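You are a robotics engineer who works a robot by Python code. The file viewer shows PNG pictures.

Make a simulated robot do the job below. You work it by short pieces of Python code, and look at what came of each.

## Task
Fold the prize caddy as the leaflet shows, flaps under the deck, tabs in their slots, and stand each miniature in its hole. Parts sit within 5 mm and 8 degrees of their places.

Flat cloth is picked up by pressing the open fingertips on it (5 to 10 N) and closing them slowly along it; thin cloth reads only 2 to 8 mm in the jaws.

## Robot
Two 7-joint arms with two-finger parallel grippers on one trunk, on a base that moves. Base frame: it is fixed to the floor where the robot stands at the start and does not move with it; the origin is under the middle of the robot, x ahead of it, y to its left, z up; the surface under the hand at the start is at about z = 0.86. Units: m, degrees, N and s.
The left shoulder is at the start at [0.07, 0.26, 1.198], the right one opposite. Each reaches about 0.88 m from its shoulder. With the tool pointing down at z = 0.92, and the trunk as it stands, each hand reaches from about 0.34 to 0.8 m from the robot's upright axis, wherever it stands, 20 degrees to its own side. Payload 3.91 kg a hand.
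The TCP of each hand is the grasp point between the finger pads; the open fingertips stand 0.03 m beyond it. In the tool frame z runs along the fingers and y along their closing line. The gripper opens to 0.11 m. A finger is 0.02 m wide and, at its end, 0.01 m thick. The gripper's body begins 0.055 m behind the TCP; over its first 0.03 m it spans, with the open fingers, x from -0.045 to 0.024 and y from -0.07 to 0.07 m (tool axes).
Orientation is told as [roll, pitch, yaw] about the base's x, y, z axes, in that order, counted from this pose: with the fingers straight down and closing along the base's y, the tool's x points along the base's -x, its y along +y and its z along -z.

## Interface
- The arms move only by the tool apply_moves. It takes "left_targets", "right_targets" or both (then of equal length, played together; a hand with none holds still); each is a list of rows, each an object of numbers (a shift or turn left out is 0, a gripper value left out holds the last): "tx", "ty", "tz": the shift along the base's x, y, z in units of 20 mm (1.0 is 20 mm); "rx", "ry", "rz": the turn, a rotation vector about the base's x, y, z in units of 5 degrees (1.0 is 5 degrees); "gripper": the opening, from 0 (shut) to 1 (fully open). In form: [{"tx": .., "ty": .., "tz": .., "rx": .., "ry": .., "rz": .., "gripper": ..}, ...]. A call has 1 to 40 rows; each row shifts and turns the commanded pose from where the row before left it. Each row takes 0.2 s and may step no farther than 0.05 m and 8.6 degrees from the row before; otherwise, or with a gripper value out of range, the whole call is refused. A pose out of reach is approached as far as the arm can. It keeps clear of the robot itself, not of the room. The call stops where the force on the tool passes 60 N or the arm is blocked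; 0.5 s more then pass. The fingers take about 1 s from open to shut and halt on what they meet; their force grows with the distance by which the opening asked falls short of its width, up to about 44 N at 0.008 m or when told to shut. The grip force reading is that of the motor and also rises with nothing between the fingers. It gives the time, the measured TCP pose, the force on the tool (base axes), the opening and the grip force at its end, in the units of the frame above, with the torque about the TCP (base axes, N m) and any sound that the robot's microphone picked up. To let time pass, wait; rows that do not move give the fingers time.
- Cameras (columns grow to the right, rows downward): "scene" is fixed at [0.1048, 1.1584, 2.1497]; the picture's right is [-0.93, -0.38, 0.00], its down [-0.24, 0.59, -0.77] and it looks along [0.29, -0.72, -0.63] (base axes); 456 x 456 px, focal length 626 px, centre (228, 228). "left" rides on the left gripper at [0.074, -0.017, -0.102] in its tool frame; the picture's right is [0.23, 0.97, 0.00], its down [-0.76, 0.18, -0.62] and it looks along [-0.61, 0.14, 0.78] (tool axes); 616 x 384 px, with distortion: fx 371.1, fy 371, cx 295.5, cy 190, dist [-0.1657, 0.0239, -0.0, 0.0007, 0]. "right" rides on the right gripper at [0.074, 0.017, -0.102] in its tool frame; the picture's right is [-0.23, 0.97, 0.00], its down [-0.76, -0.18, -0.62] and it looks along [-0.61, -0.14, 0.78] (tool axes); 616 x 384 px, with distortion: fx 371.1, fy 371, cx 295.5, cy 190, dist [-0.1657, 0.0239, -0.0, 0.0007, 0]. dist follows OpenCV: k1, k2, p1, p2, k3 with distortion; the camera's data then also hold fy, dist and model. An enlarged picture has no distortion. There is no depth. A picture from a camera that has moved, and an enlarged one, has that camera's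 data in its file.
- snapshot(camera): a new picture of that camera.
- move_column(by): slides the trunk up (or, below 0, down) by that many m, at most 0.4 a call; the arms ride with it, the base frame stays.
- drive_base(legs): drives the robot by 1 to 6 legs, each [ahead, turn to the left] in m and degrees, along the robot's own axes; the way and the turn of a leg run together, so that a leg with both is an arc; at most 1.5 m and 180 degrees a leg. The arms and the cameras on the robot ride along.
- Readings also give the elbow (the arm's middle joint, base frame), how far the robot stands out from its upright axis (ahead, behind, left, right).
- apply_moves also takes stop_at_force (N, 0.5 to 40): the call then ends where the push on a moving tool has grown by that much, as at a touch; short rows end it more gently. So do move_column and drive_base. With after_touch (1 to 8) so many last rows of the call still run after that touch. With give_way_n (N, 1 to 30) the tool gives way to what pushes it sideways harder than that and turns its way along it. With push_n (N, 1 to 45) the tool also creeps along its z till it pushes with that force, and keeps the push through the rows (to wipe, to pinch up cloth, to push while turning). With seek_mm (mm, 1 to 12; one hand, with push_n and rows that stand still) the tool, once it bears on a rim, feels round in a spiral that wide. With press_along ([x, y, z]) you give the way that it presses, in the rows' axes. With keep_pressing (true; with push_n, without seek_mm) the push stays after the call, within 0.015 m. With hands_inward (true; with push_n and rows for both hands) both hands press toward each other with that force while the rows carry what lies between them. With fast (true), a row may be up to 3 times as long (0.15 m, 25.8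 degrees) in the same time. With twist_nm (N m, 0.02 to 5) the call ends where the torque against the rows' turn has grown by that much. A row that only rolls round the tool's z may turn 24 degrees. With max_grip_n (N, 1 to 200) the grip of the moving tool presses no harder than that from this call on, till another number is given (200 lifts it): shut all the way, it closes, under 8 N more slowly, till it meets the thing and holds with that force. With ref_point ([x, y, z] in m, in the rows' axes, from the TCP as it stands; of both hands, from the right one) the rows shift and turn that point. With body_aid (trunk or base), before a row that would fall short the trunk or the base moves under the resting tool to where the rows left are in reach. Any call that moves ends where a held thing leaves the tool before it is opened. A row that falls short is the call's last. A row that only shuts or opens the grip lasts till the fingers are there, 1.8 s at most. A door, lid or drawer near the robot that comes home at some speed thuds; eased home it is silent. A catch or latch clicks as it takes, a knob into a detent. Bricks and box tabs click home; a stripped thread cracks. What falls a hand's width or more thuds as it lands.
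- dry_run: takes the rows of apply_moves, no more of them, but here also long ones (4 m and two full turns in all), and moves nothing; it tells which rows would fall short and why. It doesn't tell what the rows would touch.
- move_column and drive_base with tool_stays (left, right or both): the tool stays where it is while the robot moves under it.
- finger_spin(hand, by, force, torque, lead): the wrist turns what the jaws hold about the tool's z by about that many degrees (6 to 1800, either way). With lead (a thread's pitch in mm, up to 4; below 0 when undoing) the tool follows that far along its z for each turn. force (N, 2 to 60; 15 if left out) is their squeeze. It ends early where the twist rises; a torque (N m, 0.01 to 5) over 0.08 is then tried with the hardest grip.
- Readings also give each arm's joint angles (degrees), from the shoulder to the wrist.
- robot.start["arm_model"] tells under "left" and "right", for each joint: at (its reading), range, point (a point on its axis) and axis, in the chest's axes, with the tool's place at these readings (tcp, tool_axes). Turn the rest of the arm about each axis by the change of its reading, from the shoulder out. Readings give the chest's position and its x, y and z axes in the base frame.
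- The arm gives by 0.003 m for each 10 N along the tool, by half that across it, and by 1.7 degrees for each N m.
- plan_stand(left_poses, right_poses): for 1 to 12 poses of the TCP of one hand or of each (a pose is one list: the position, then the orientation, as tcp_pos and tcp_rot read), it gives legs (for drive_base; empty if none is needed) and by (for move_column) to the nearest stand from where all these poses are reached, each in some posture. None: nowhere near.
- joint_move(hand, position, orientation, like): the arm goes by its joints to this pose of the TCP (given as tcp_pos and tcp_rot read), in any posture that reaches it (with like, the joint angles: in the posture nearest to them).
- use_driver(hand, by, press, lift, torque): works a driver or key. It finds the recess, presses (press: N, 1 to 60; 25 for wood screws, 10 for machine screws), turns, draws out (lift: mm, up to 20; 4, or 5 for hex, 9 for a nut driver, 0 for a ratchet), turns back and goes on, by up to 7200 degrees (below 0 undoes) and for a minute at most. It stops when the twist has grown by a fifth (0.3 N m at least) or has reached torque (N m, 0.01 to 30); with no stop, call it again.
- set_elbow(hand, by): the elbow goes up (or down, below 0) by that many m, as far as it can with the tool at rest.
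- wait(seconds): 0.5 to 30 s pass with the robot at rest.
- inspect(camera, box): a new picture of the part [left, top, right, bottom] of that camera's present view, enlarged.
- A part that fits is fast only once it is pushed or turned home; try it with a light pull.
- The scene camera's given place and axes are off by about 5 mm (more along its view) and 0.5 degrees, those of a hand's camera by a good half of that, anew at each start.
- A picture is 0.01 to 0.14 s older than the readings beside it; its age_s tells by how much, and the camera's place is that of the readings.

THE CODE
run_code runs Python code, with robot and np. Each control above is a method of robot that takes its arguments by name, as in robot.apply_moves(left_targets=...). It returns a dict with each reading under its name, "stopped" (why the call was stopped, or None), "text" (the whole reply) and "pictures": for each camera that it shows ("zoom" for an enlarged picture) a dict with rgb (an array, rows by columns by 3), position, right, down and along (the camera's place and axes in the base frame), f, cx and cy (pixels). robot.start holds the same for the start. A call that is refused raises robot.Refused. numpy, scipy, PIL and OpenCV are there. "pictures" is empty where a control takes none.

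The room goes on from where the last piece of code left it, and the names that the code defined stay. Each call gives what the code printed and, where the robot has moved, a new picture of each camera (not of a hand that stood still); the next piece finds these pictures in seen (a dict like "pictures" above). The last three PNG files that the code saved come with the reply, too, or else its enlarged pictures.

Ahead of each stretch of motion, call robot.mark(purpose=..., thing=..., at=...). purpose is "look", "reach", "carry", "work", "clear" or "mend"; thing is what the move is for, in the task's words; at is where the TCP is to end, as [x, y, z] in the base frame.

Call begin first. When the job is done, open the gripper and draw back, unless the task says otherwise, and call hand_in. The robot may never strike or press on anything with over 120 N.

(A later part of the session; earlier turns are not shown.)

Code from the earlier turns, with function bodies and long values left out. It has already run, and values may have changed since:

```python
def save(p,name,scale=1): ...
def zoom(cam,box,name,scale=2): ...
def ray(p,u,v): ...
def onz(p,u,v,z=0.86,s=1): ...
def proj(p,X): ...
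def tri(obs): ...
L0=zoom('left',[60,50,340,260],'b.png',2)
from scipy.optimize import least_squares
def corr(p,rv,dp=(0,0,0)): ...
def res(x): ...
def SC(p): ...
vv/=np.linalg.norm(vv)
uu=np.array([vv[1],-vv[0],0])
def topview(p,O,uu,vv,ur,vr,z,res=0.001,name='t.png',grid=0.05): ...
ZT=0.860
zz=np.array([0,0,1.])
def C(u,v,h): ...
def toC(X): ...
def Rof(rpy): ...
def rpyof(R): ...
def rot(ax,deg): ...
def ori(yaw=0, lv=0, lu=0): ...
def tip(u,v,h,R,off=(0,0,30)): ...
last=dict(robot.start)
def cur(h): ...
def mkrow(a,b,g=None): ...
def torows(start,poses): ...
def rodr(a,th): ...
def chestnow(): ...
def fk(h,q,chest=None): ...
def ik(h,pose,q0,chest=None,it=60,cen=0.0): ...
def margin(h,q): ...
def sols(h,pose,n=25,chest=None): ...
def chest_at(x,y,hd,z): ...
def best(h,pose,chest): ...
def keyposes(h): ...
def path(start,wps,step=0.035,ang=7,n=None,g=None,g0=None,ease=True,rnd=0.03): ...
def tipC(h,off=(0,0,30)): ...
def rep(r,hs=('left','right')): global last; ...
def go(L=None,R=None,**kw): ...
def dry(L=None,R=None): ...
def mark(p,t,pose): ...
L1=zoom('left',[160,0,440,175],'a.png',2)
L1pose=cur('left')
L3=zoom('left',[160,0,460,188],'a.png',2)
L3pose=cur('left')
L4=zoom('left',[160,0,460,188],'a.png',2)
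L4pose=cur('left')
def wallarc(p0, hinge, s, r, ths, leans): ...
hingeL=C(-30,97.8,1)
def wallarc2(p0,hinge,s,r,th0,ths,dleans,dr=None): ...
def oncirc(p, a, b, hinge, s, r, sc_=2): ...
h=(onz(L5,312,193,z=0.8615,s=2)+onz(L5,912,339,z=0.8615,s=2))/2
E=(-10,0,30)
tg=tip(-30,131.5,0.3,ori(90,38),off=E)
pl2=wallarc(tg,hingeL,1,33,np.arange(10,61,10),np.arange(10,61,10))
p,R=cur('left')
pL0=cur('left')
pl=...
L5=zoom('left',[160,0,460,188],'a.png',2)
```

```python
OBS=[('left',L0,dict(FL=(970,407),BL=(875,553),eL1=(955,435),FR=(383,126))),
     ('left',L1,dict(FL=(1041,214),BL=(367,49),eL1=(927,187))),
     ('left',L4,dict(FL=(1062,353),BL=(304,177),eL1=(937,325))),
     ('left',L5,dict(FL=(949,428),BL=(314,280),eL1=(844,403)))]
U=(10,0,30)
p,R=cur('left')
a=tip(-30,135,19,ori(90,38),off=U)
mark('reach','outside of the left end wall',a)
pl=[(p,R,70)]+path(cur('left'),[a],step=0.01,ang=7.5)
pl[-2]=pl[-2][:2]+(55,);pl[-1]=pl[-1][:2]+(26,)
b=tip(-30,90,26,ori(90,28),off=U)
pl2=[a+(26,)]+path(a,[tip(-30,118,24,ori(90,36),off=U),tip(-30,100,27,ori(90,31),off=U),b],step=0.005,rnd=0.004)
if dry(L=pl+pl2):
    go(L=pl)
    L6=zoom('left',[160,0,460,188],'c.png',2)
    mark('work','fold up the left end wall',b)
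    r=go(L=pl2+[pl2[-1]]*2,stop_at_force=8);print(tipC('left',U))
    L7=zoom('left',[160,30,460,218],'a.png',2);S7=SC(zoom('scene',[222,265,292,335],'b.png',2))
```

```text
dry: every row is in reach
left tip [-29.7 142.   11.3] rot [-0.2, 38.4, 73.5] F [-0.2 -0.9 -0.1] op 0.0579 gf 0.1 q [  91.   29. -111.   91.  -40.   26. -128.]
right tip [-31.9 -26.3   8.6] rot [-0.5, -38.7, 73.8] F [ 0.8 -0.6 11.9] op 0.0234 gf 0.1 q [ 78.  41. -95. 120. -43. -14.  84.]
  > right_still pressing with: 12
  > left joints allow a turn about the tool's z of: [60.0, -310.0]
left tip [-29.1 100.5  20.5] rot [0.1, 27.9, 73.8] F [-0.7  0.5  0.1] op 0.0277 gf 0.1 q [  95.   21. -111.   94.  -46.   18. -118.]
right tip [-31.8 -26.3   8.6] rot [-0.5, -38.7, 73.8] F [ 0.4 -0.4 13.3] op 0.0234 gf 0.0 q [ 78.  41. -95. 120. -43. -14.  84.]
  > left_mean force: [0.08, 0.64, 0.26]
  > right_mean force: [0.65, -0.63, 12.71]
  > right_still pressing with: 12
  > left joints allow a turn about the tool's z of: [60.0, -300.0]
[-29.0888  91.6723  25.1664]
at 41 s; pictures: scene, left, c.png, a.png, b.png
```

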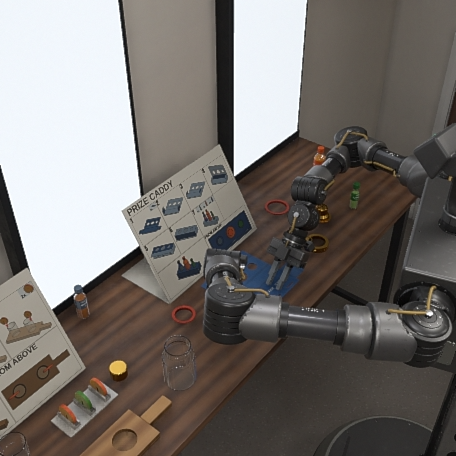

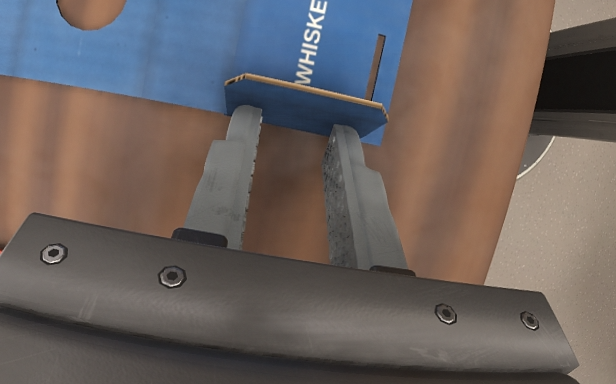

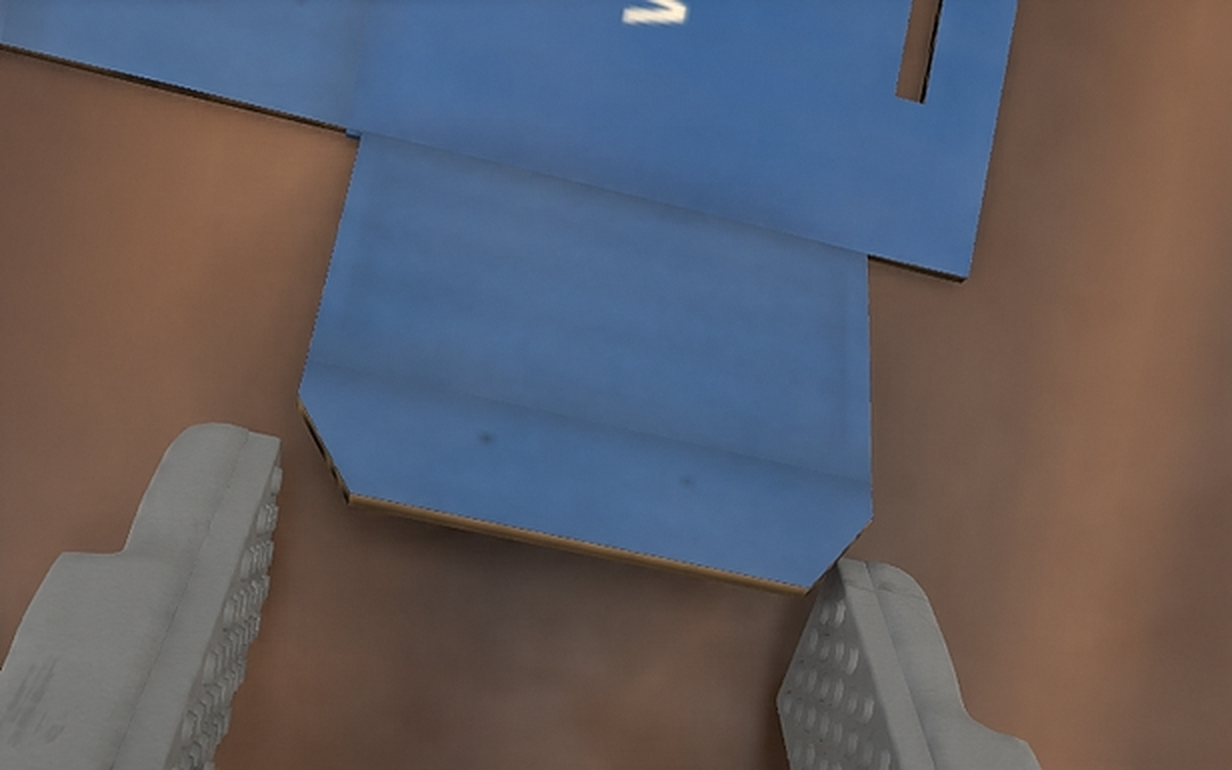

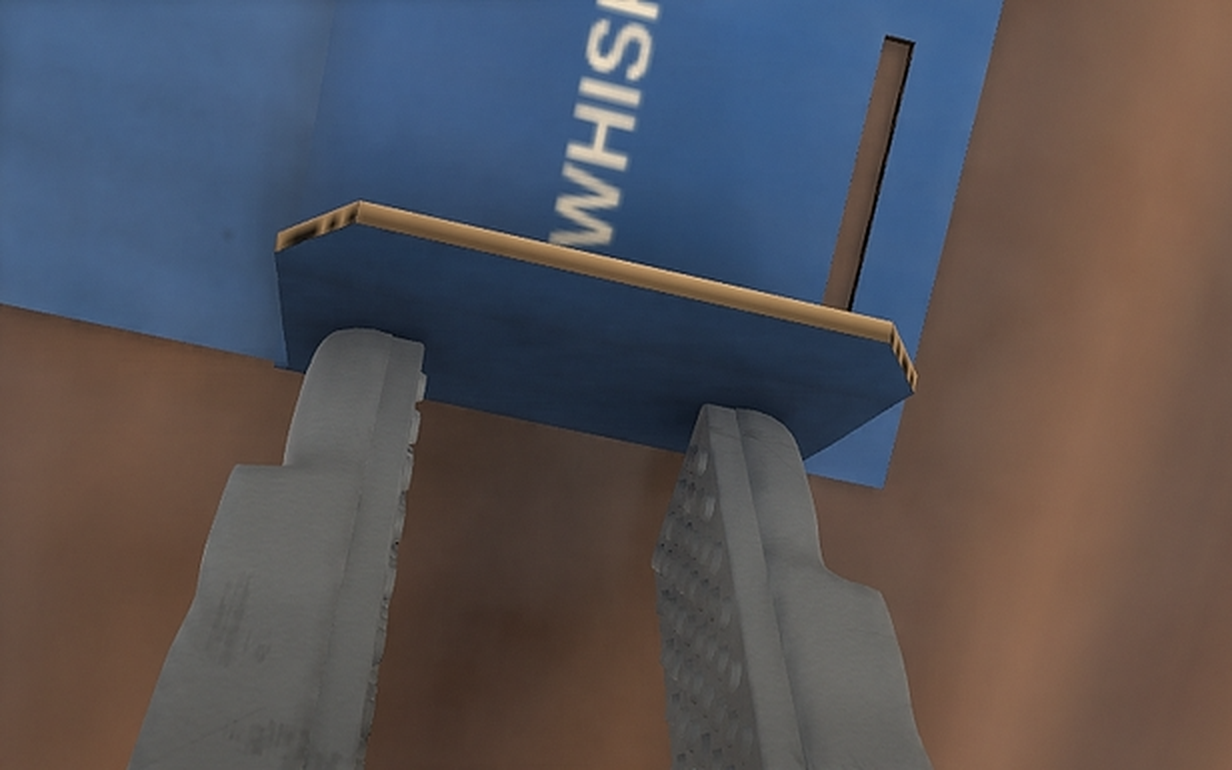

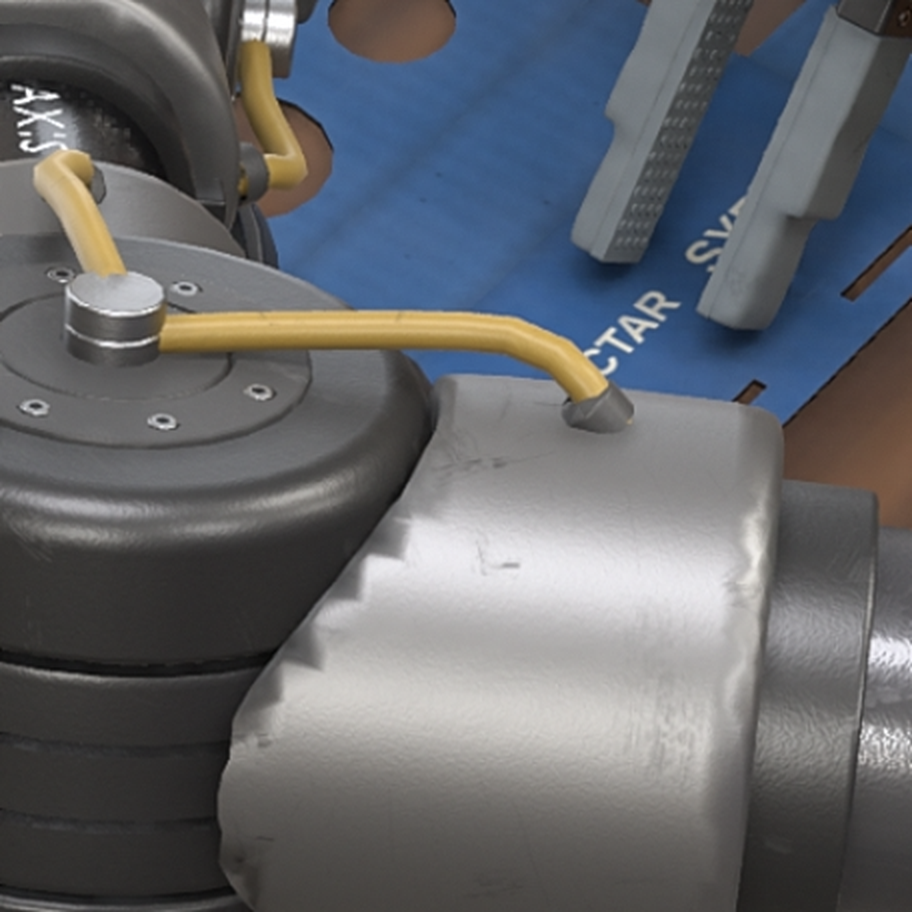

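```python
OBS+=[('left',L6,dict(FL=(968,277),BL=(360,134),eL1=(868,254))),('left',L7,dict(FL=(882,488)))]
def HCx(p,x):
    B=np.array([p['right'],p['down'],p['along']]).T
    return corr(p,B@x[:3],B@x[3:6])
FOBS={'left':[(L1,L1pose,0.0798,(182,440),(1005,616)),(L3,L3pose,0.0681,(231,428),(879,567)),(L4,L4pose,0.060,(272,435),(846,560))]}
names=['FL','BL','eL1']
def res(x):
    r=[];pts={k:C(x[6+2*i],x[7+2*i],1.6) for i,k in enumerate(names)}
    for h,p,d in OBS:
        q=HCx(p,x[:6])
        for k in d:
            if k in pts:
                o,dd=ray(q,d[k][0]/2,d[k][1]/2);r+=list(np.cross(pts[k]-o,dd)/0.0008)
    for p,(tp,R),op,a,b in FOBS['left']:
        q=HCx(p,x[:6])
        for s,px in((-1,a),(1,b)):
            X=tp+R@np.array([.0098,s*(op/2+x[12]),.0295]);o,dd=ray(q,px[0]/2,px[1]/2);r+=list(np.cross(X-o,dd)/0.0007)
    return np.r_[r,x[:3]/np.radians(.3),x[3:6]/0.003,x[12]/0.0005]
x0=np.r_[np.zeros(6),-73,98,0,98,-60,98,0]
s=least_squares(res,x0);CAL={'left':s.x[:6],'right':np.zeros(6)}
print(np.degrees(s.x[:3]),s.x[3:6]*1000,s.x[6:12],s.x[12],np.abs(res(x0)).mean(),np.abs(s.fun).mean())
def HC(h,p): return HCx(p,CAL[h])
for h,p,d in OBS: print({k:np.round(toC(onz(HC(h,p),*d[k],z=0.8616,s=2))[:2],1).tolist() for k in d})
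for p,fl,c1,c2 in((L6,(968,277),(349,493),(809,586)),(L7,(882,488),(358,201),(892,322))):
    q=HC('left',p);h=onz(q,*fl,z=0.8616,s=2)
    print(oncirc(q,*c1,h,1,51.3),oncirc(q,*c2,h,1,51.3))
```

```text
[ 0.0442 -0.406   0.0575] [ 1.6209 -1.4281  0.5734] [-72.8549  96.7384  -0.0253  96.8112 -60.1516  97.1231] 0.0002878045879006476 0.7403981229407708 0.5586968079404747
{'FL': [-73.6, 96.5], 'BL': [1.1, 97.1], 'eL1': [-60.8, 97.6], 'FR': [-75.4, -101.2]}
{'FL': [-71.6, 96.5], 'BL': [1.4, 96.6], 'eL1': [-58.7, 96.6]}
{'FL': [-72.4, 97.1], 'BL': [-0.3, 97.0], 'eL1': [-59.8, 97.2]}
{'FL': [-72.7, 96.7], 'BL': [-0.0, 96.0], 'eL1': [-59.9, 96.5]}
{'FL': [-73.9, 97.0], 'BL': [-1.9, 97.3], 'eL1': [-61.5, 97.1]}
{'FL': [-73.0, 96.3]}
[(-50.6, -5.9), (30.4, -9.0)] [(-50.9, -73.4), (30.6, -53.9)]
[(-118.3, -2.9), (106.4, -7.8)] [(-117.9, -84.2), (106.2, -53.2)]
at 41 s; pictures: none, as the robot has not moved
```

```python
b=tip(-30,82,24.8,ori(90,24),off=U)
mark('work','fold up the left end wall',b)
pl=path(cur('left'),[b],step=0.004)
go(L=pl+[pl[-1]]*2);print(tipC('left',U))
L7=zoom('left',[160,0,460,188],'a.png',2)
c=tip(-30,108,45,ori(90,24),off=U)
mark('clear','left end wall',c)
go(L=path(cur('left'),[tip(-30,103,28,ori(90,24),off=U),c],step=0.008,rnd=0.006))
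L8=zoom('left',[160,0,460,188],'b.png',2)
```

```text
left tip [-29.7  89.9  21. ] rot [-0.2, 24.0, 73.4] F [0.4 0.5 0.6] op 0.0277 gf 0.0 q [  97.   17. -112.   95.  -48.   16. -115.]
right tip [-31.9 -26.3   8.6] rot [-0.5, -38.6, 73.9] F [ 0.2 -0.8 12.7] op 0.0234 gf 0.1 q [ 78.  41. -95. 119. -43. -14.  84.]
  > left_mean force: [0.44, 0.28, 0.66]
  > right_mean force: [0.38, -0.41, 12.98]
  > right_still pressing with: 12
  > left joints allow a turn about the tool's z of: [70.0, -300.0]
[-29.7021  80.7334  25.0612]
left tip [-30.6 116.8  41.3] rot [-0.2, 24.1, 73.4] F [-0.1 -0.7  0.1] op 0.0277 gf 0.0 q [ 100.   21. -112.   96.  -49.   19. -117.]
right tip [-31.9 -26.3   8.6] rot [-0.5, -38.7, 73.9] F [ 0.6 -0.5 13.4] op 0.0234 gf 0.1 q [ 78.  41. -95. 119. -43. -14.  84.]
  > right_still pressing with: 12
  > left joints allow a turn about the tool's z of: [60.0, -300.0]
at 46 s; pictures: scene, left, a.png, b.png
```

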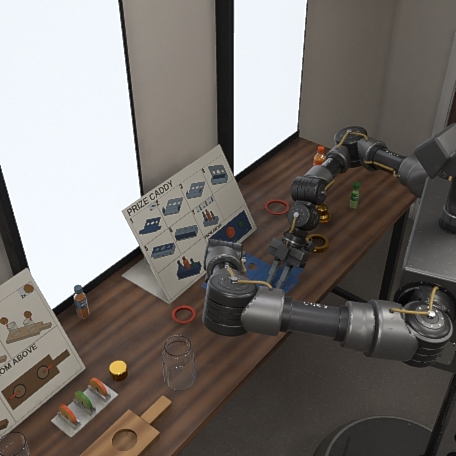

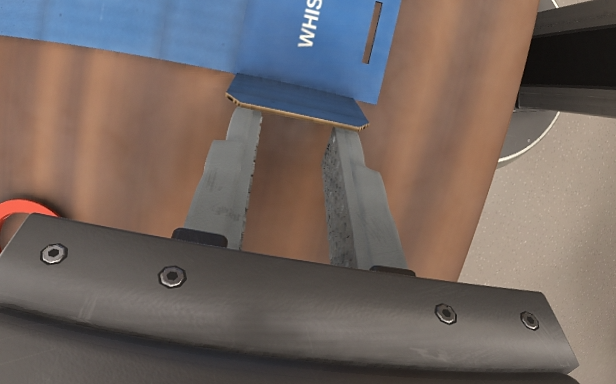

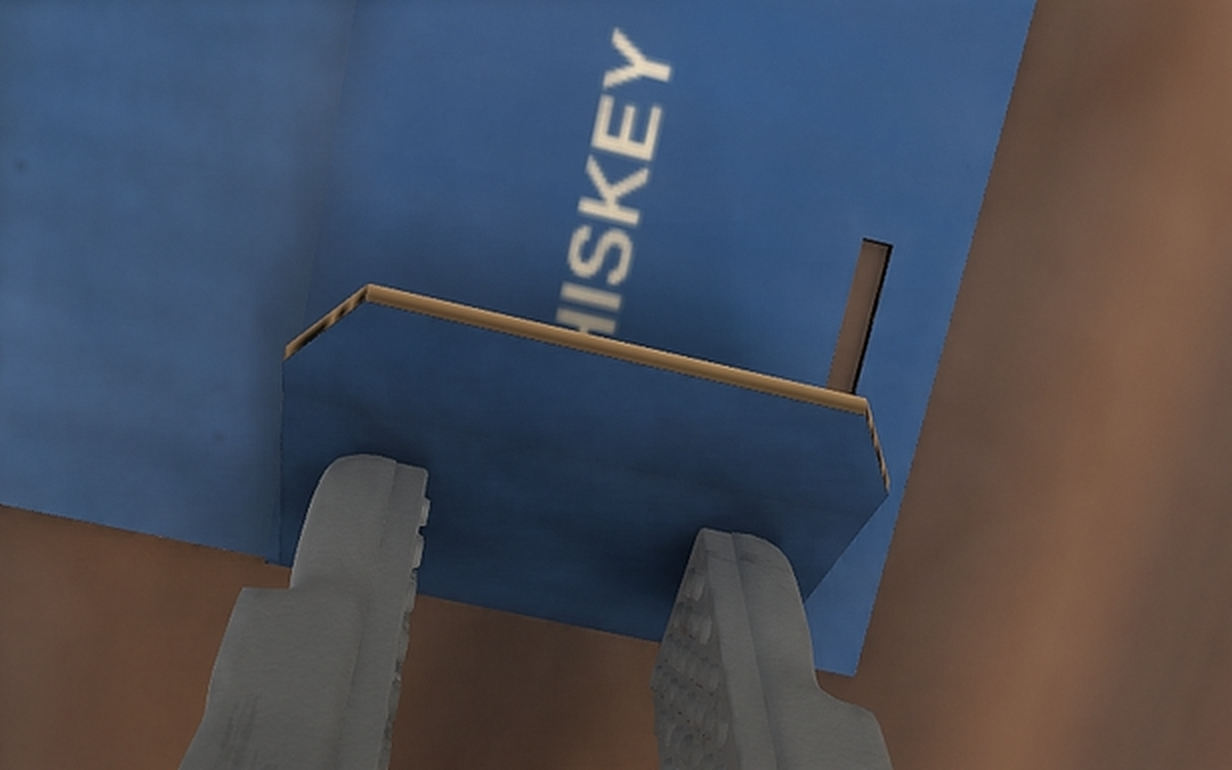

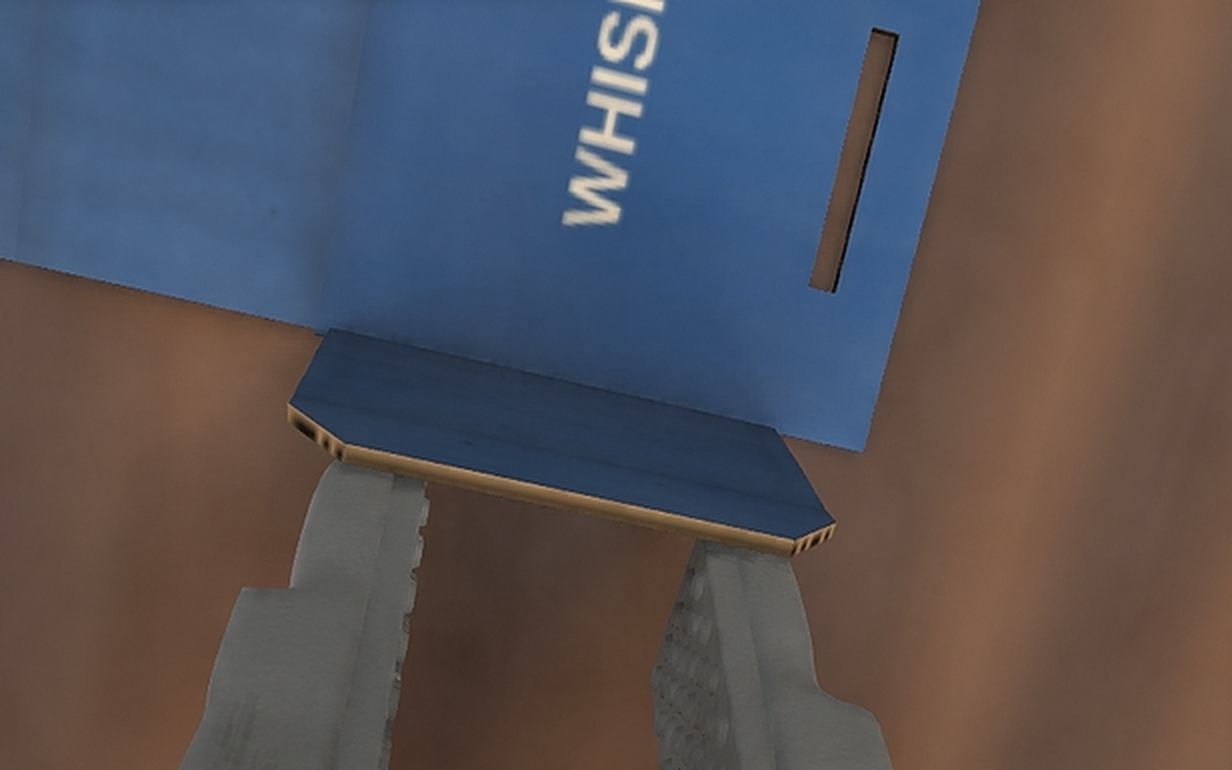

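```python
def wang(hd,p,fl,c1,c2,s=1,r=51.3):
    q=HC(hd,p);h=onz(q,*fl,z=0.8616,s=2)
    print(np.round(toC(h),1),oncirc(q,*c1,h,s,r),oncirc(q,*c2,h,s,r))
wang('left',L7,(856,676),(367,284),(866,399))
wang('left',L8,(864,451),(344,444),(794,539))
print(tipC('left',U))
RR=zoom('right',[200,130,420,270],'a.png',2)
```

```text
[-72.8  96.8   1.6] [(-134.1, -2.8), (126.6, -7.4)] [(-133.4, -76.3), (126.1, -52.9)]
[-71.1  97.1   1.6] [(-73.0, -0.4), (77.6, -6.0)] [(-72.7, -77.8), (77.5, -51.1)]
[-30.6082 107.6237  45.3984]
at 46 s; pictures: a.png
```

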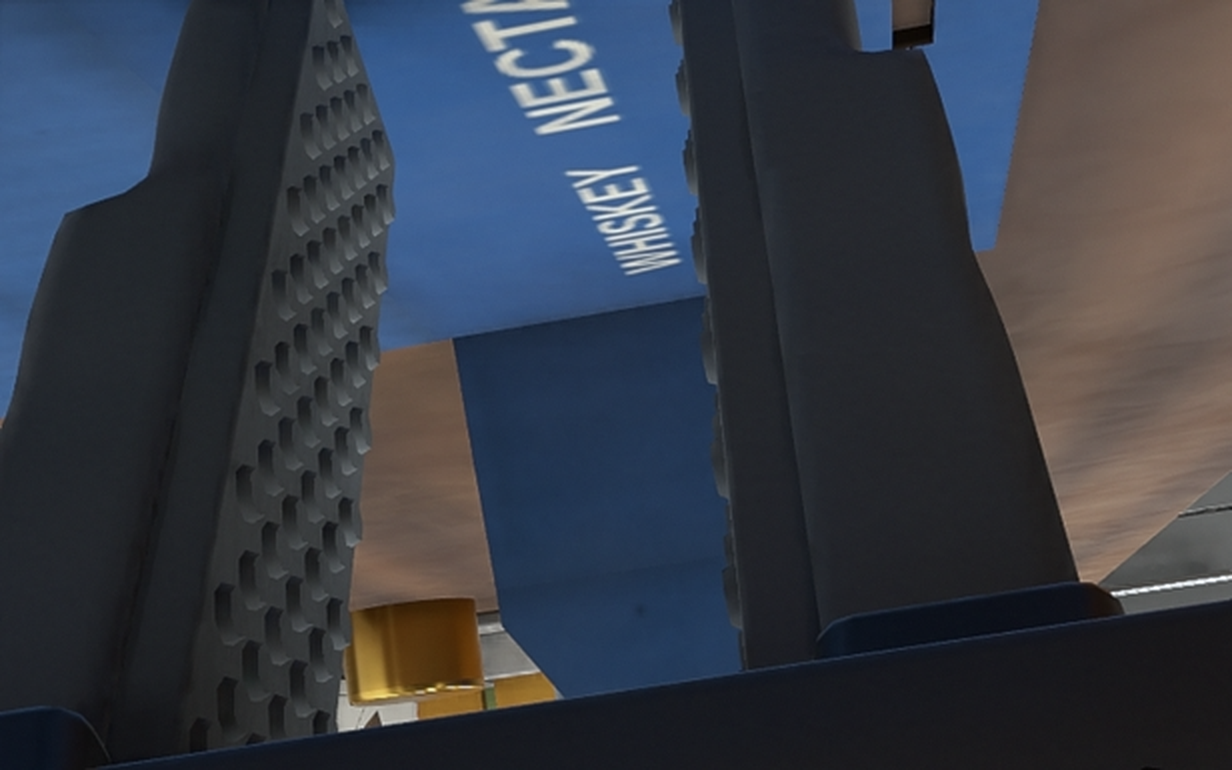

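```python
c=tip(-30,117,30,ori(90,28),off=U)
mark('mend','left end wall',c)
pl=path(cur('left'),[c],step=0.008)
go(L=pl+[pl[-1]]*2)
L8=zoom('left',[160,0,460,188],'b.png',2)
```

```text
left tip [-28.8 125.7  25.8] rot [0.2, 27.7, 74.0] F [-0.5 -0.8  0.1] op 0.0277 gf 0.0 q [  97.   23. -112.   94.  -46.   20. -120.]
right tip [-32.  -26.3   8.6] rot [-0.5, -38.7, 73.9] F [ 0.3 -0.1 12.7] op 0.0234 gf 0.0 q [ 78.  41. -95. 119. -43. -14.  84.]
  > left_mean force: [-0.11, 0.14, 0.39]
  > right_mean force: [-0.09, 0.19, 12.47]
  > right_still pressing with: 12
  > left joints allow a turn about the tool's z of: [60.0, -300.0]
at 47 s; pictures: scene, left, b.png
```

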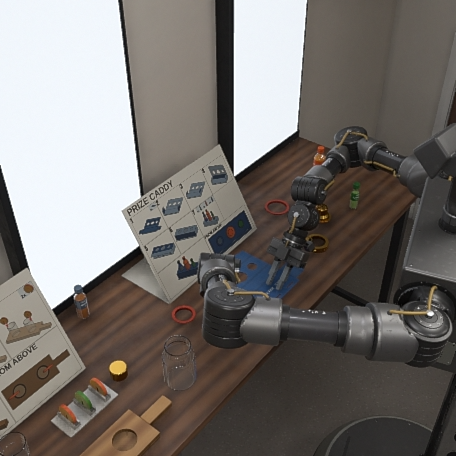

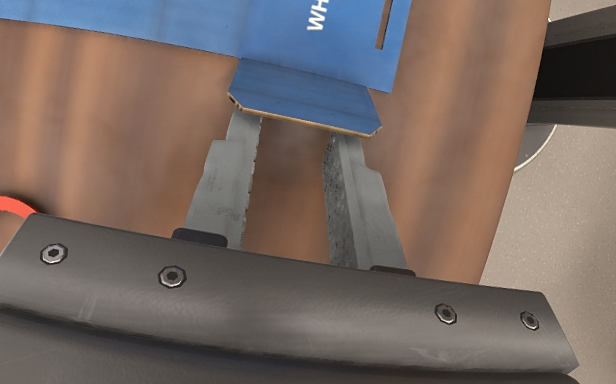

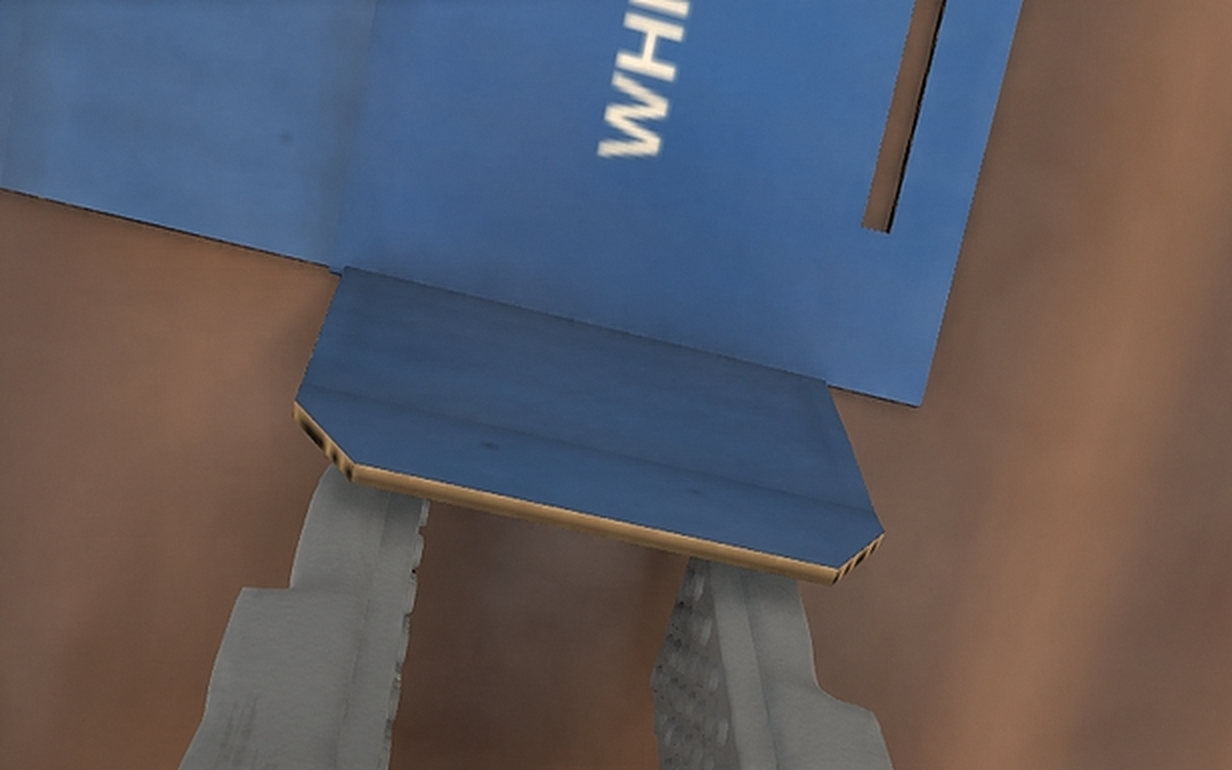

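```python
wang('left',L8,(921,404),(355,463),(837,568))
t=tipC('left',U);print(t,np.degrees(np.arctan2(t[2]-1.2,t[1]-97)))
print(robot.apply_moves.__doc__)
```

```text
[-71.9  97.3   1.6] [(-66.2, -3.1), (64.4, -6.9)] [(-65.7, -81.0), (64.2, -51.9)]
[-28.7056 116.8609  30.4868] 55.85671898238509
None
at 47 s; pictures: none, as the robot has not moved
```

```python
def Uw(s,hv,th,lean,r=30,off=U,u=-30):
    t=np.radians(th);return tip(u,hv+s*(r*np.cos(t)+1.2*np.sin(t)),1.2+r*np.sin(t)-1.2*np.cos(t),ori(90,s*lean),off=off)
mark('work','fold up the left end wall',Uw(1,97,170,5))
go(L=[Uw(1,97,t,l,r) for t,l,r in((64,27,34),(78,25,32),(94,22,31),(110,19,30),(126,16,30))])
r=go(L=[Uw(1,97,t,l) for t,l in((135,14),(144,11),(153,9),(162,7),(170,5))],stop_at_force=5);print(tipC('left',U))
L7=r['pictures']['left']
mark('clear','left end wall',Uw(1,97,72,22,38))
go(L=[Uw(1,97,t,l,r) for t,l,r in((150,8,31),(128,12,32),(106,16,34),(86,20,36),(72,22,38),(72,22,38))]);print(tipC('left',U))
save(L7,'a.png',2)
L8=zoom('left',[160,0,460,188],'b.png',2)
```

```text
left tip [-29.9  90.4  22.6] rot [-0.1, 16.2, 73.8] F [0.2 0.3 0.2] op 0.0277 gf 0.0 q [ 100.   13. -113.   95.  -53.   14. -112.]
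right tip [-31.9 -26.3   8.6] rot [-0.5, -38.6, 73.8] F [ 0.7 -1.1 12.6] op 0.0234 gf 0.1 q [ 78.  41. -95. 119. -43. -14.  84.]
  > right_still pressing with: 12
  > left joints allow a turn about the tool's z of: [70.0, -290.0]
left tip [-31.1  77.5   6.9] rot [0.3, 5.2, 73.7] F [ 0.3 -0.   0.8] op 0.0277 gf 0.1 q [ 101.    3. -116.   92.  -59.   12. -107.]
right tip [-31.9 -26.3   8.6] rot [-0.6, -38.7, 73.8] F [-0.  -1.7 12.8] op 0.0234 gf 0.1 q [ 78.  41. -95. 119. -43. -14.  84.]
  > right_still pressing with: 12
  > left joints allow a turn about the tool's z of: [80.0, -280.0]
[-31.0716  67.5719   7.8302]
Traceback (most recent call last):
  File "code31", line 7, in <module>
    L7=r['pictures']['left']
       ~~~~~~~~~~~~~^^^^^^^^
KeyError: 'left'
at 50 s; pictures: scene, left
```

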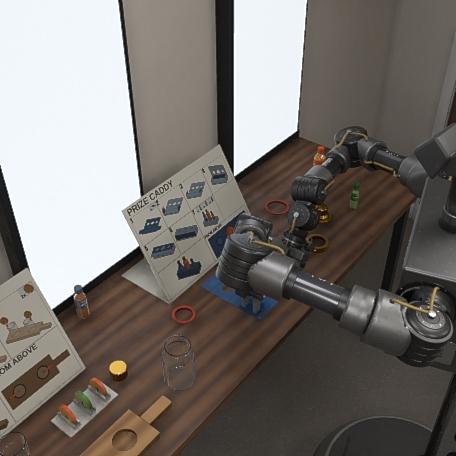

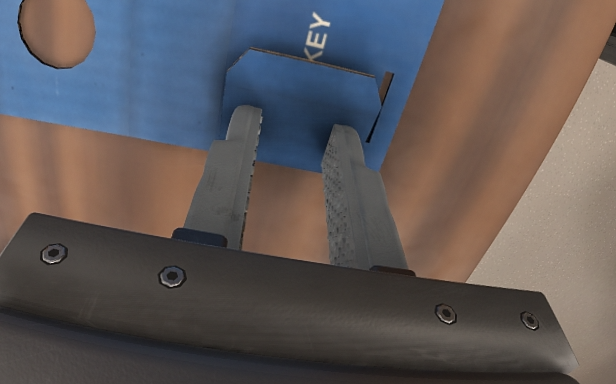

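```python
mark('clear','left end wall',Uw(1,97,72,22,38))
go(L=[Uw(1,97,t,l,r) for t,l,r in((160,6,30),(144,9,31),(126,12,32),(106,16,34),(86,20,37),(74,22,42),(73,22,44))]);print(tipC('left',U))
L8=zoom('left',[160,0,460,188],'b.png',2)
```

```text
left tip [-28.7 120.6  38.3] rot [0.0, 21.8, 73.7] F [-0.2 -1.2  0.5] op 0.0277 gf 0.1 q [ 100.   20. -112.   96.  -51.   18. -117.]
right tip [-31.9 -26.3   8.6] rot [-0.6, -38.7, 73.8] F [ 0.9  0.2 12.1] op 0.0234 gf 0.0 q [ 78.  41. -95. 119. -43. -14.  84.]
  > right_still pressing with: 12
  > left joints allow a turn about the tool's z of: [60.0, -300.0]
[-28.6965 111.3224  42.0591]
at 52 s; pictures: scene, left, b.png
```

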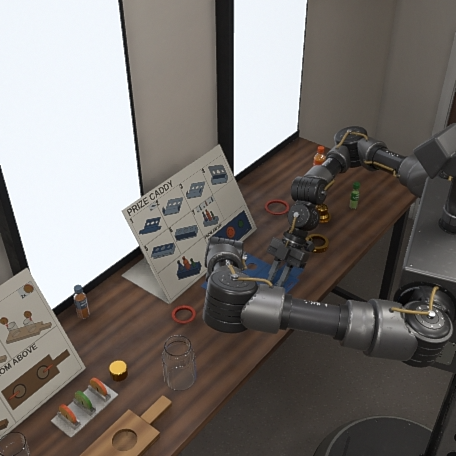

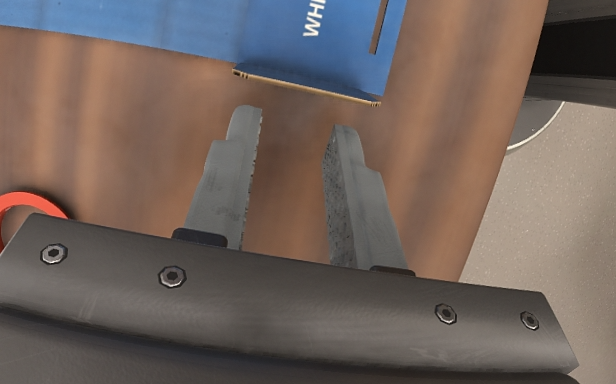

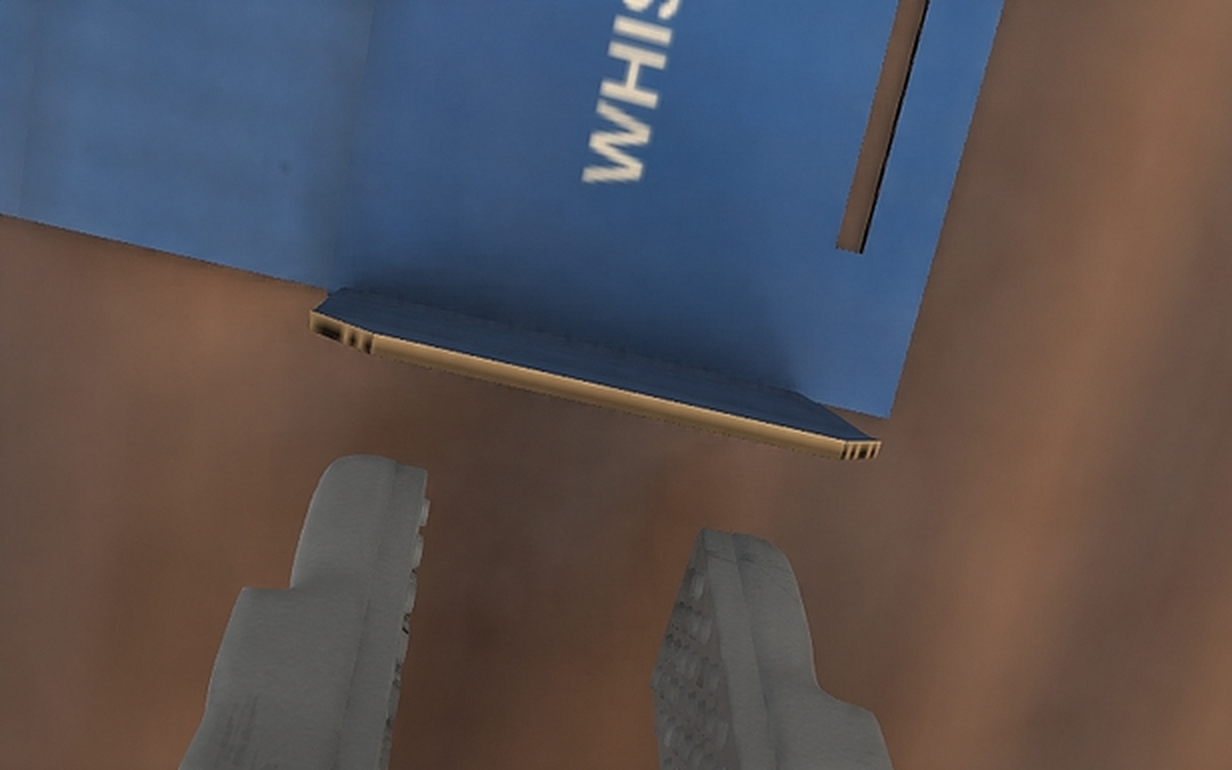

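```python
wang('left',L8,(889,418),(372,335),(841,440))
def handparts(h,pose,op):
    o=op/2;B=[]
    for s in(1,-1):
        for(x,t,z0,z1) in((10,10,8,30),(10,15,-35,8),(13,18,-55,-35)):
            y=sorted([s*o,s*(o+t)]);B.append(((-x,y[0],z0),(x,y[1],z1),'finger'))
    B+=[((-24,-70,-100),(24,70,-55),'body'),((-46,-20,-110),(-24,20,-58),'box')]
    sg=-1 if h=='left' else 1
    Sp=[((83,19*sg,-114),24,'cam'),((55,10*sg,-120),12,'cam'),((0,0,-120),44,'flange'),((0,0,-160),52,'wrist'),((0,0,-190),55,'wrist')]
    return B,Sp
def sdf(h,pose,op,X,skip=()):
    B,Sp=handparts(h,pose,op);Y=(X-pose[0])@pose[1]*1000;D=[];N=[]
    for a,b,n in B:
        if n in skip: continue
        a=np.array(a);b=np.array(b);d=np.abs(Y-(a+b)/2)-(b-a)/2
        D.append(np.linalg.norm(np.maximum(d,0),axis=1)+np.minimum(d.max(1),0));N.append(n)
    for c,r,n in Sp: D.append(np.linalg.norm(Y-c,axis=1)-r);N.append(n)
    D=np.array(D);return D.min(0),np.array(N)[D.argmin(0)]
def handpts(h,pose,op):
    B,Sp=handparts(h,pose,op);X=[];Rr=[];N=[]
    for a,b,n in B:
        g=np.stack(np.meshgrid(*[np.linspace(a[k],b[k],max(2,int((b[k]-a[k])/14)+1)) for k in range(3)]),-1).reshape(-1,3);X+=list(g);Rr+=[0]*len(g);N+=[n]*len(g)
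    for c,r,n in Sp: X.append(c);Rr.append(r);N.append(n)
    return np.array(X)/1000@pose[1].T+pose[0],np.array(Rr),np.array(N)
def hh(pL,oL,pR,oR):
    X,Rr,N=handpts('left',pL,oL);d,n=sdf('right',pR,oR,X);d=d-Rr;i=d.argmin();return round(d[i]),str(N[i]),str(n[i])
def cyl(u,v,r,h): return [C(u+r*np.cos(a),v+r*np.sin(a),z) for a in np.linspace(0,6.28,14) for z in np.linspace(0,h,max(2,int(h/15)))]
ENV=dict(leaflet=np.array([C(162+151*t,v,262*t) for t in np.linspace(0,1,25) for v in np.linspace(-212,210,30)]),jar=np.array(cyl(-35,378,38,135)),ringL=np.array(cyl(103,212,33,8)),gold=np.array(cyl(-31,-258,38,20)),sifter=np.array(cyl(40,-399,32,45)),ringR=np.array(cyl(181,-346,41,8)),
 syrup=np.array(cyl(-18,-511,14,100)),nectar=np.array(cyl(165,-583,20,135)),whiskey=np.array(cyl(320,383,16,105)),leaflet2=np.array([C(176+151*t,v,262*t) for t in np.linspace(0,1,25) for v in np.linspace(503,700,10)]))
def envclear(h,poses,op,extra=None,skip=()):
    out={}
    for i,ps in enumerate(poses):
        o=ps[2] if len(ps)>2 and ps[2] is not None else op
        for k,X in {**ENV,**(extra or {})}.items():
            d,n=sdf(h,ps,o,X,skip);j=d.argmin()
            if d[j]<45 and (k not in out or d[j]<out[k][0]): out[k]=(round(d[j]),str(n[j]),i)
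        X,Rr,N=handpts(h,ps,o);z=(X[:,2]-ZT)*1000-Rr;z[N=='finger']=999;j=z.argmin()
        if z[j]<45 and('table' not in out or z[j]<out['table'][0]): out['table']=(round(z[j]),str(N[j]),i)
    print(h,'clear',out)
def hhclear(pl,oL,pr,oR):
    n=max(len(pl),len(pr));pl=list(pl)+[pl[-1]]*(n-len(pl));pr=list(pr)+[pr[-1]]*(n-len(pr))
    print('hands',min(hh(a,oL,b,oR)+(i,) for i,(a,b) in enumerate(zip(pl,pr))))
def wallpts(s,hv,th,b=0):
    t=np.radians(th);t2=np.radians(th+b)
    return np.array([C(u,hv+s*r*np.cos(t),1.2+r*np.sin(t)) for u in np.linspace(-60,0,13) for r in np.linspace(0,36.5,8)]+[C(u,hv+s*(36.5*np.cos(t)+r*np.cos(t2)),1.2+36.5*np.sin(t)+r*np.sin(t2)) for u in np.linspace(-54,-7,11) for r in(5,10,15)])
RHL=rot(zz,-20)@ori(180,0,-45)
hL=tip(-40,42,5,RHL,off=E)
pl=path(cur('left'),[tip(-30,116,72,ori(110,15,-5)),tip(-33,70,72,ori(135,12,-22)),hL],step=0.02,ang=7,rnd=0.02)
tr=tip(-30,-134,6,ori(90))
pr=path(cur('right'),[tip(-31,-45,28,ori(90,-32)),tip(-30,-125,24,ori(90,-3)),tr],step=0.02,g=70,rnd=0.015)
envclear('left',pl,28,dict(wall=wallpts(1,97,90)));envclear('right',pr,70)
hhclear(pl,28,[cur('right')],24)
hingeR=C(-30,-101.5,1.2)
arc=wallarc(tip(-30,-134,0,ori(90)),hingeR,-1,33,[10,20,30,35,40,45],[10,20,30,35,40,45])
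print([hh(hL,28,a,60) for a in arc])
dry(L=pl);dry(R=pr+arc)
```

```text
[-72.9  97.4   1.6] [(-85.6, -2.7), (86.0, -7.4)] [(-85.2, -82.3), (85.8, -52.4)]
left clear {'wall': (9, 'finger', 10), 'table': (42, 'box', 13)}
right clear {}
hands (35, 'finger', 'finger', 13)
[(77, 'body', 'box'), (63, 'body', 'box'), (26, 'cam', 'wrist'), (9, 'cam', 'wrist'), (-8, 'cam', 'wrist'), (-22, 'cam', 'wrist')]
dry: every row is in reach
dry: every row is in reach
at 52 s; pictures: scene
```

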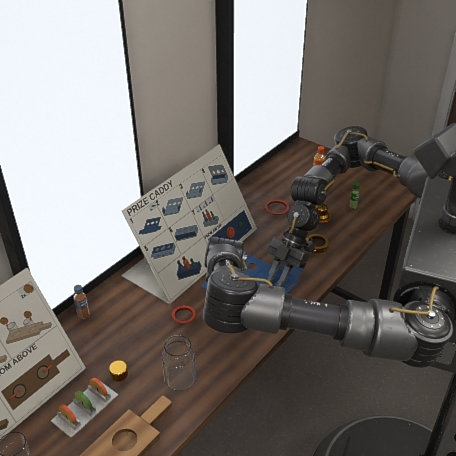

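```python
arc=wallarc(tip(-30,-134,0,ori(90)),hingeR,-1,33,[10,20,30,35,40,43,46,49,52],[10,20,30,35,40,43,46,49,52])
dry(R=pr+arc);print(len(pr))
for az,ln,v in((-20,55,42),(-28,55,38),(-35,52,30),(-25,58,40)):
    Rr=rot(zz,az)@ori(180,0,-ln);hL=tip(-45,v,2,Rr,off=E)
    print(az,ln,[hh(hL,16,a,60)[0] for a in arc],best('left',hL,chestnow()))
    envclear('left',[hL],16,dict(wall=wallpts(1,97,86)))
    dry(L=[tip(-30,116,72,ori(110,15,-5)),tip(-33,70,72,ori(135,12,-22)),hL])
```

```text
dry: right hand would fall short: row 18 (row 18: the arm would meet the other arm; short by 0.003 m and 4.0 degrees; no clear posture reaches the last pose from here; it does with the base 0.1 m ahead and 0.0 to the left; it does with the tool turned by [14.0, -4.0, 0.0] degrees about the base axes; with body_aid the robot looks for a place from which the rows are in reach)
9
-20 55 [90, 73, 53, 37, 22, 14, 7, 1, -3] (np.float64(19.43281369896789), array([ 46.94  ,  25.1374, -75.7538, 124.5672, -27.8914, -68.7112,
       -96.0042]))
left clear {'wall': (25, 'finger', 0), 'table': (23, 'box', 0)}
dry: every row is in reach
-28 55 [97, 80, 52, 36, 20, 12, 4, -2, -7] (np.float64(20.451046791579145), array([ 46.8579,  26.9662, -72.6534, 123.549 , -32.7632, -58.7478,
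       -98.1239]))
left clear {'wall': (24, 'finger', 0), 'table': (23, 'box', 0)}
dry: every row is in reach
-35 52 [96, 75, 39, 22, 6, -3, -11, -17, -22] (np.float64(22.523856487441265), array([ 54.4873,  26.7632, -76.6244, 121.4761, -40.4917, -50.1451,
       -90.383 ]))
left clear {'wall': (16, 'body', 0), 'table': (28, 'box', 0)}
dry: every row is in reach
-25 58 [98, 81, 61, 45, 30, 22, 14, 8, 3] (np.float64(19.632835211453), array([  43.663 ,   28.0818,  -76.2146,  124.3672,  -14.3774,  -61.3959,
       -112.3725]))
left clear {'wall': (24, 'finger', 0), 'table': (18, 'box', 0)}
dry: every row is in reach
at 52 s; pictures: scene
```

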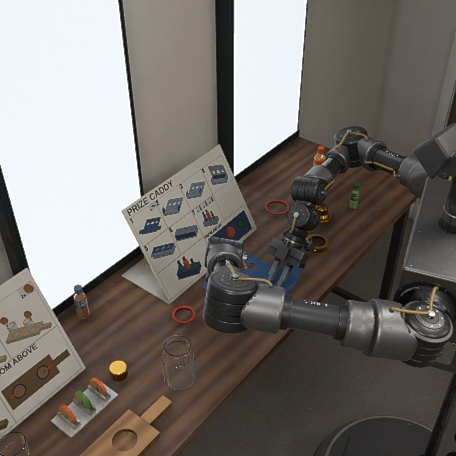

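```python
RHL=rot(zz,-22)@ori(180,0,-58)
hL=tip(-42,54,4,RHL,off=E)
pl=path(cur('left'),[tip(-30,118,76,ori(105,16,-5)),tip(-33,66,76,ori(130,12,-24)),tip(-38,54,34,rot(zz,-28)@ori(180,0,-47),off=E),hL],step=0.02,ang=7,rnd=0.02,g=16)
tr=tip(-30,-134,6,ori(90))
pr=path(cur('right'),[tip(-31,-42,28,ori(90,-32)),tip(-30,-125,24,ori(90,-3)),tr],step=0.02,g=70,rnd=0.015,n=len(pl))
pr=[a[:2]+((None,) if i<3 else (70,)) for i,a in enumerate(pr)]
envclear('left',pl,28,dict(wall=wallpts(1,97,86)));hhclear(pl,28,pr,70)
if dry(pl,pr):
    mark('reach','right end wall, and the base to hold it down',tr)
    go(pl,pr,max_grip_n=12);print(tipC('left',E))
    mark('work','hold the base of the caddy down',tip(-42,54,1.5,RHL,off=E))
    rep(robot.apply_moves(left_targets=[{}]*3,push_n=16,press_along=[0,0,-1],keep_pressing=True));print(tipC('left',E))
    R2=zoom('right',[130,0,430,188],'a.png',2);R2pose=cur('right')
```

```text
left clear {'wall': (9, 'finger', 1), 'table': (20, 'box', 14)}
hands (103, 'body', 'box', 7)
dry: every row is in reach
left tip [-36.7  52.   14.2] rot [-0.3, 58.1, 141.3] F [ 0.1 -0.8 -0.5] op 0.0156 gf 0.1 q [  66.   28. -106.  125.    4.  -63. -101.]
right tip [ -31.  -133.1    1. ] rot [0.1, 0.5, 73.5] F [-0.7 -0.4  1.5] op 0.0704 gf 0.0 q [  99.   26. -113.  118.  -70.   -2.  107.]
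  > left joints allow a turn about the tool's z of: [90.0, -310.0]
  > right joints allow a turn about the tool's z of: [60.0, -280.0]
[-41.6186  53.9864   5.7574]
left tip [-36.4  51.4   9.9] rot [0.1, 59.0, 141.5] F [ 1.  -0.2 15.7] op 0.0156 gf 0.0 q [  64.   29. -107.  124.   10.  -62. -107.]
right tip [ -33.3 -134.    -0.1] rot [0.1, 0.5, 73.6] F [-0.1  0.6 -0.4] op 0.0704 gf 0.0 q [  99.   26. -113.  118.  -70.   -2.  107.]
  > left_mean force: [0.57, -0.01, 7.57]
  > left_still pressing with: 16
  > right_mean force: [-0.42, -0.09, 0.54]
  > left joints allow a turn about the tool's z of: [90.0, -320.0]
[-41.207   53.3305   1.3772]
at 57 s; pictures: scene, right, left, a.png
```

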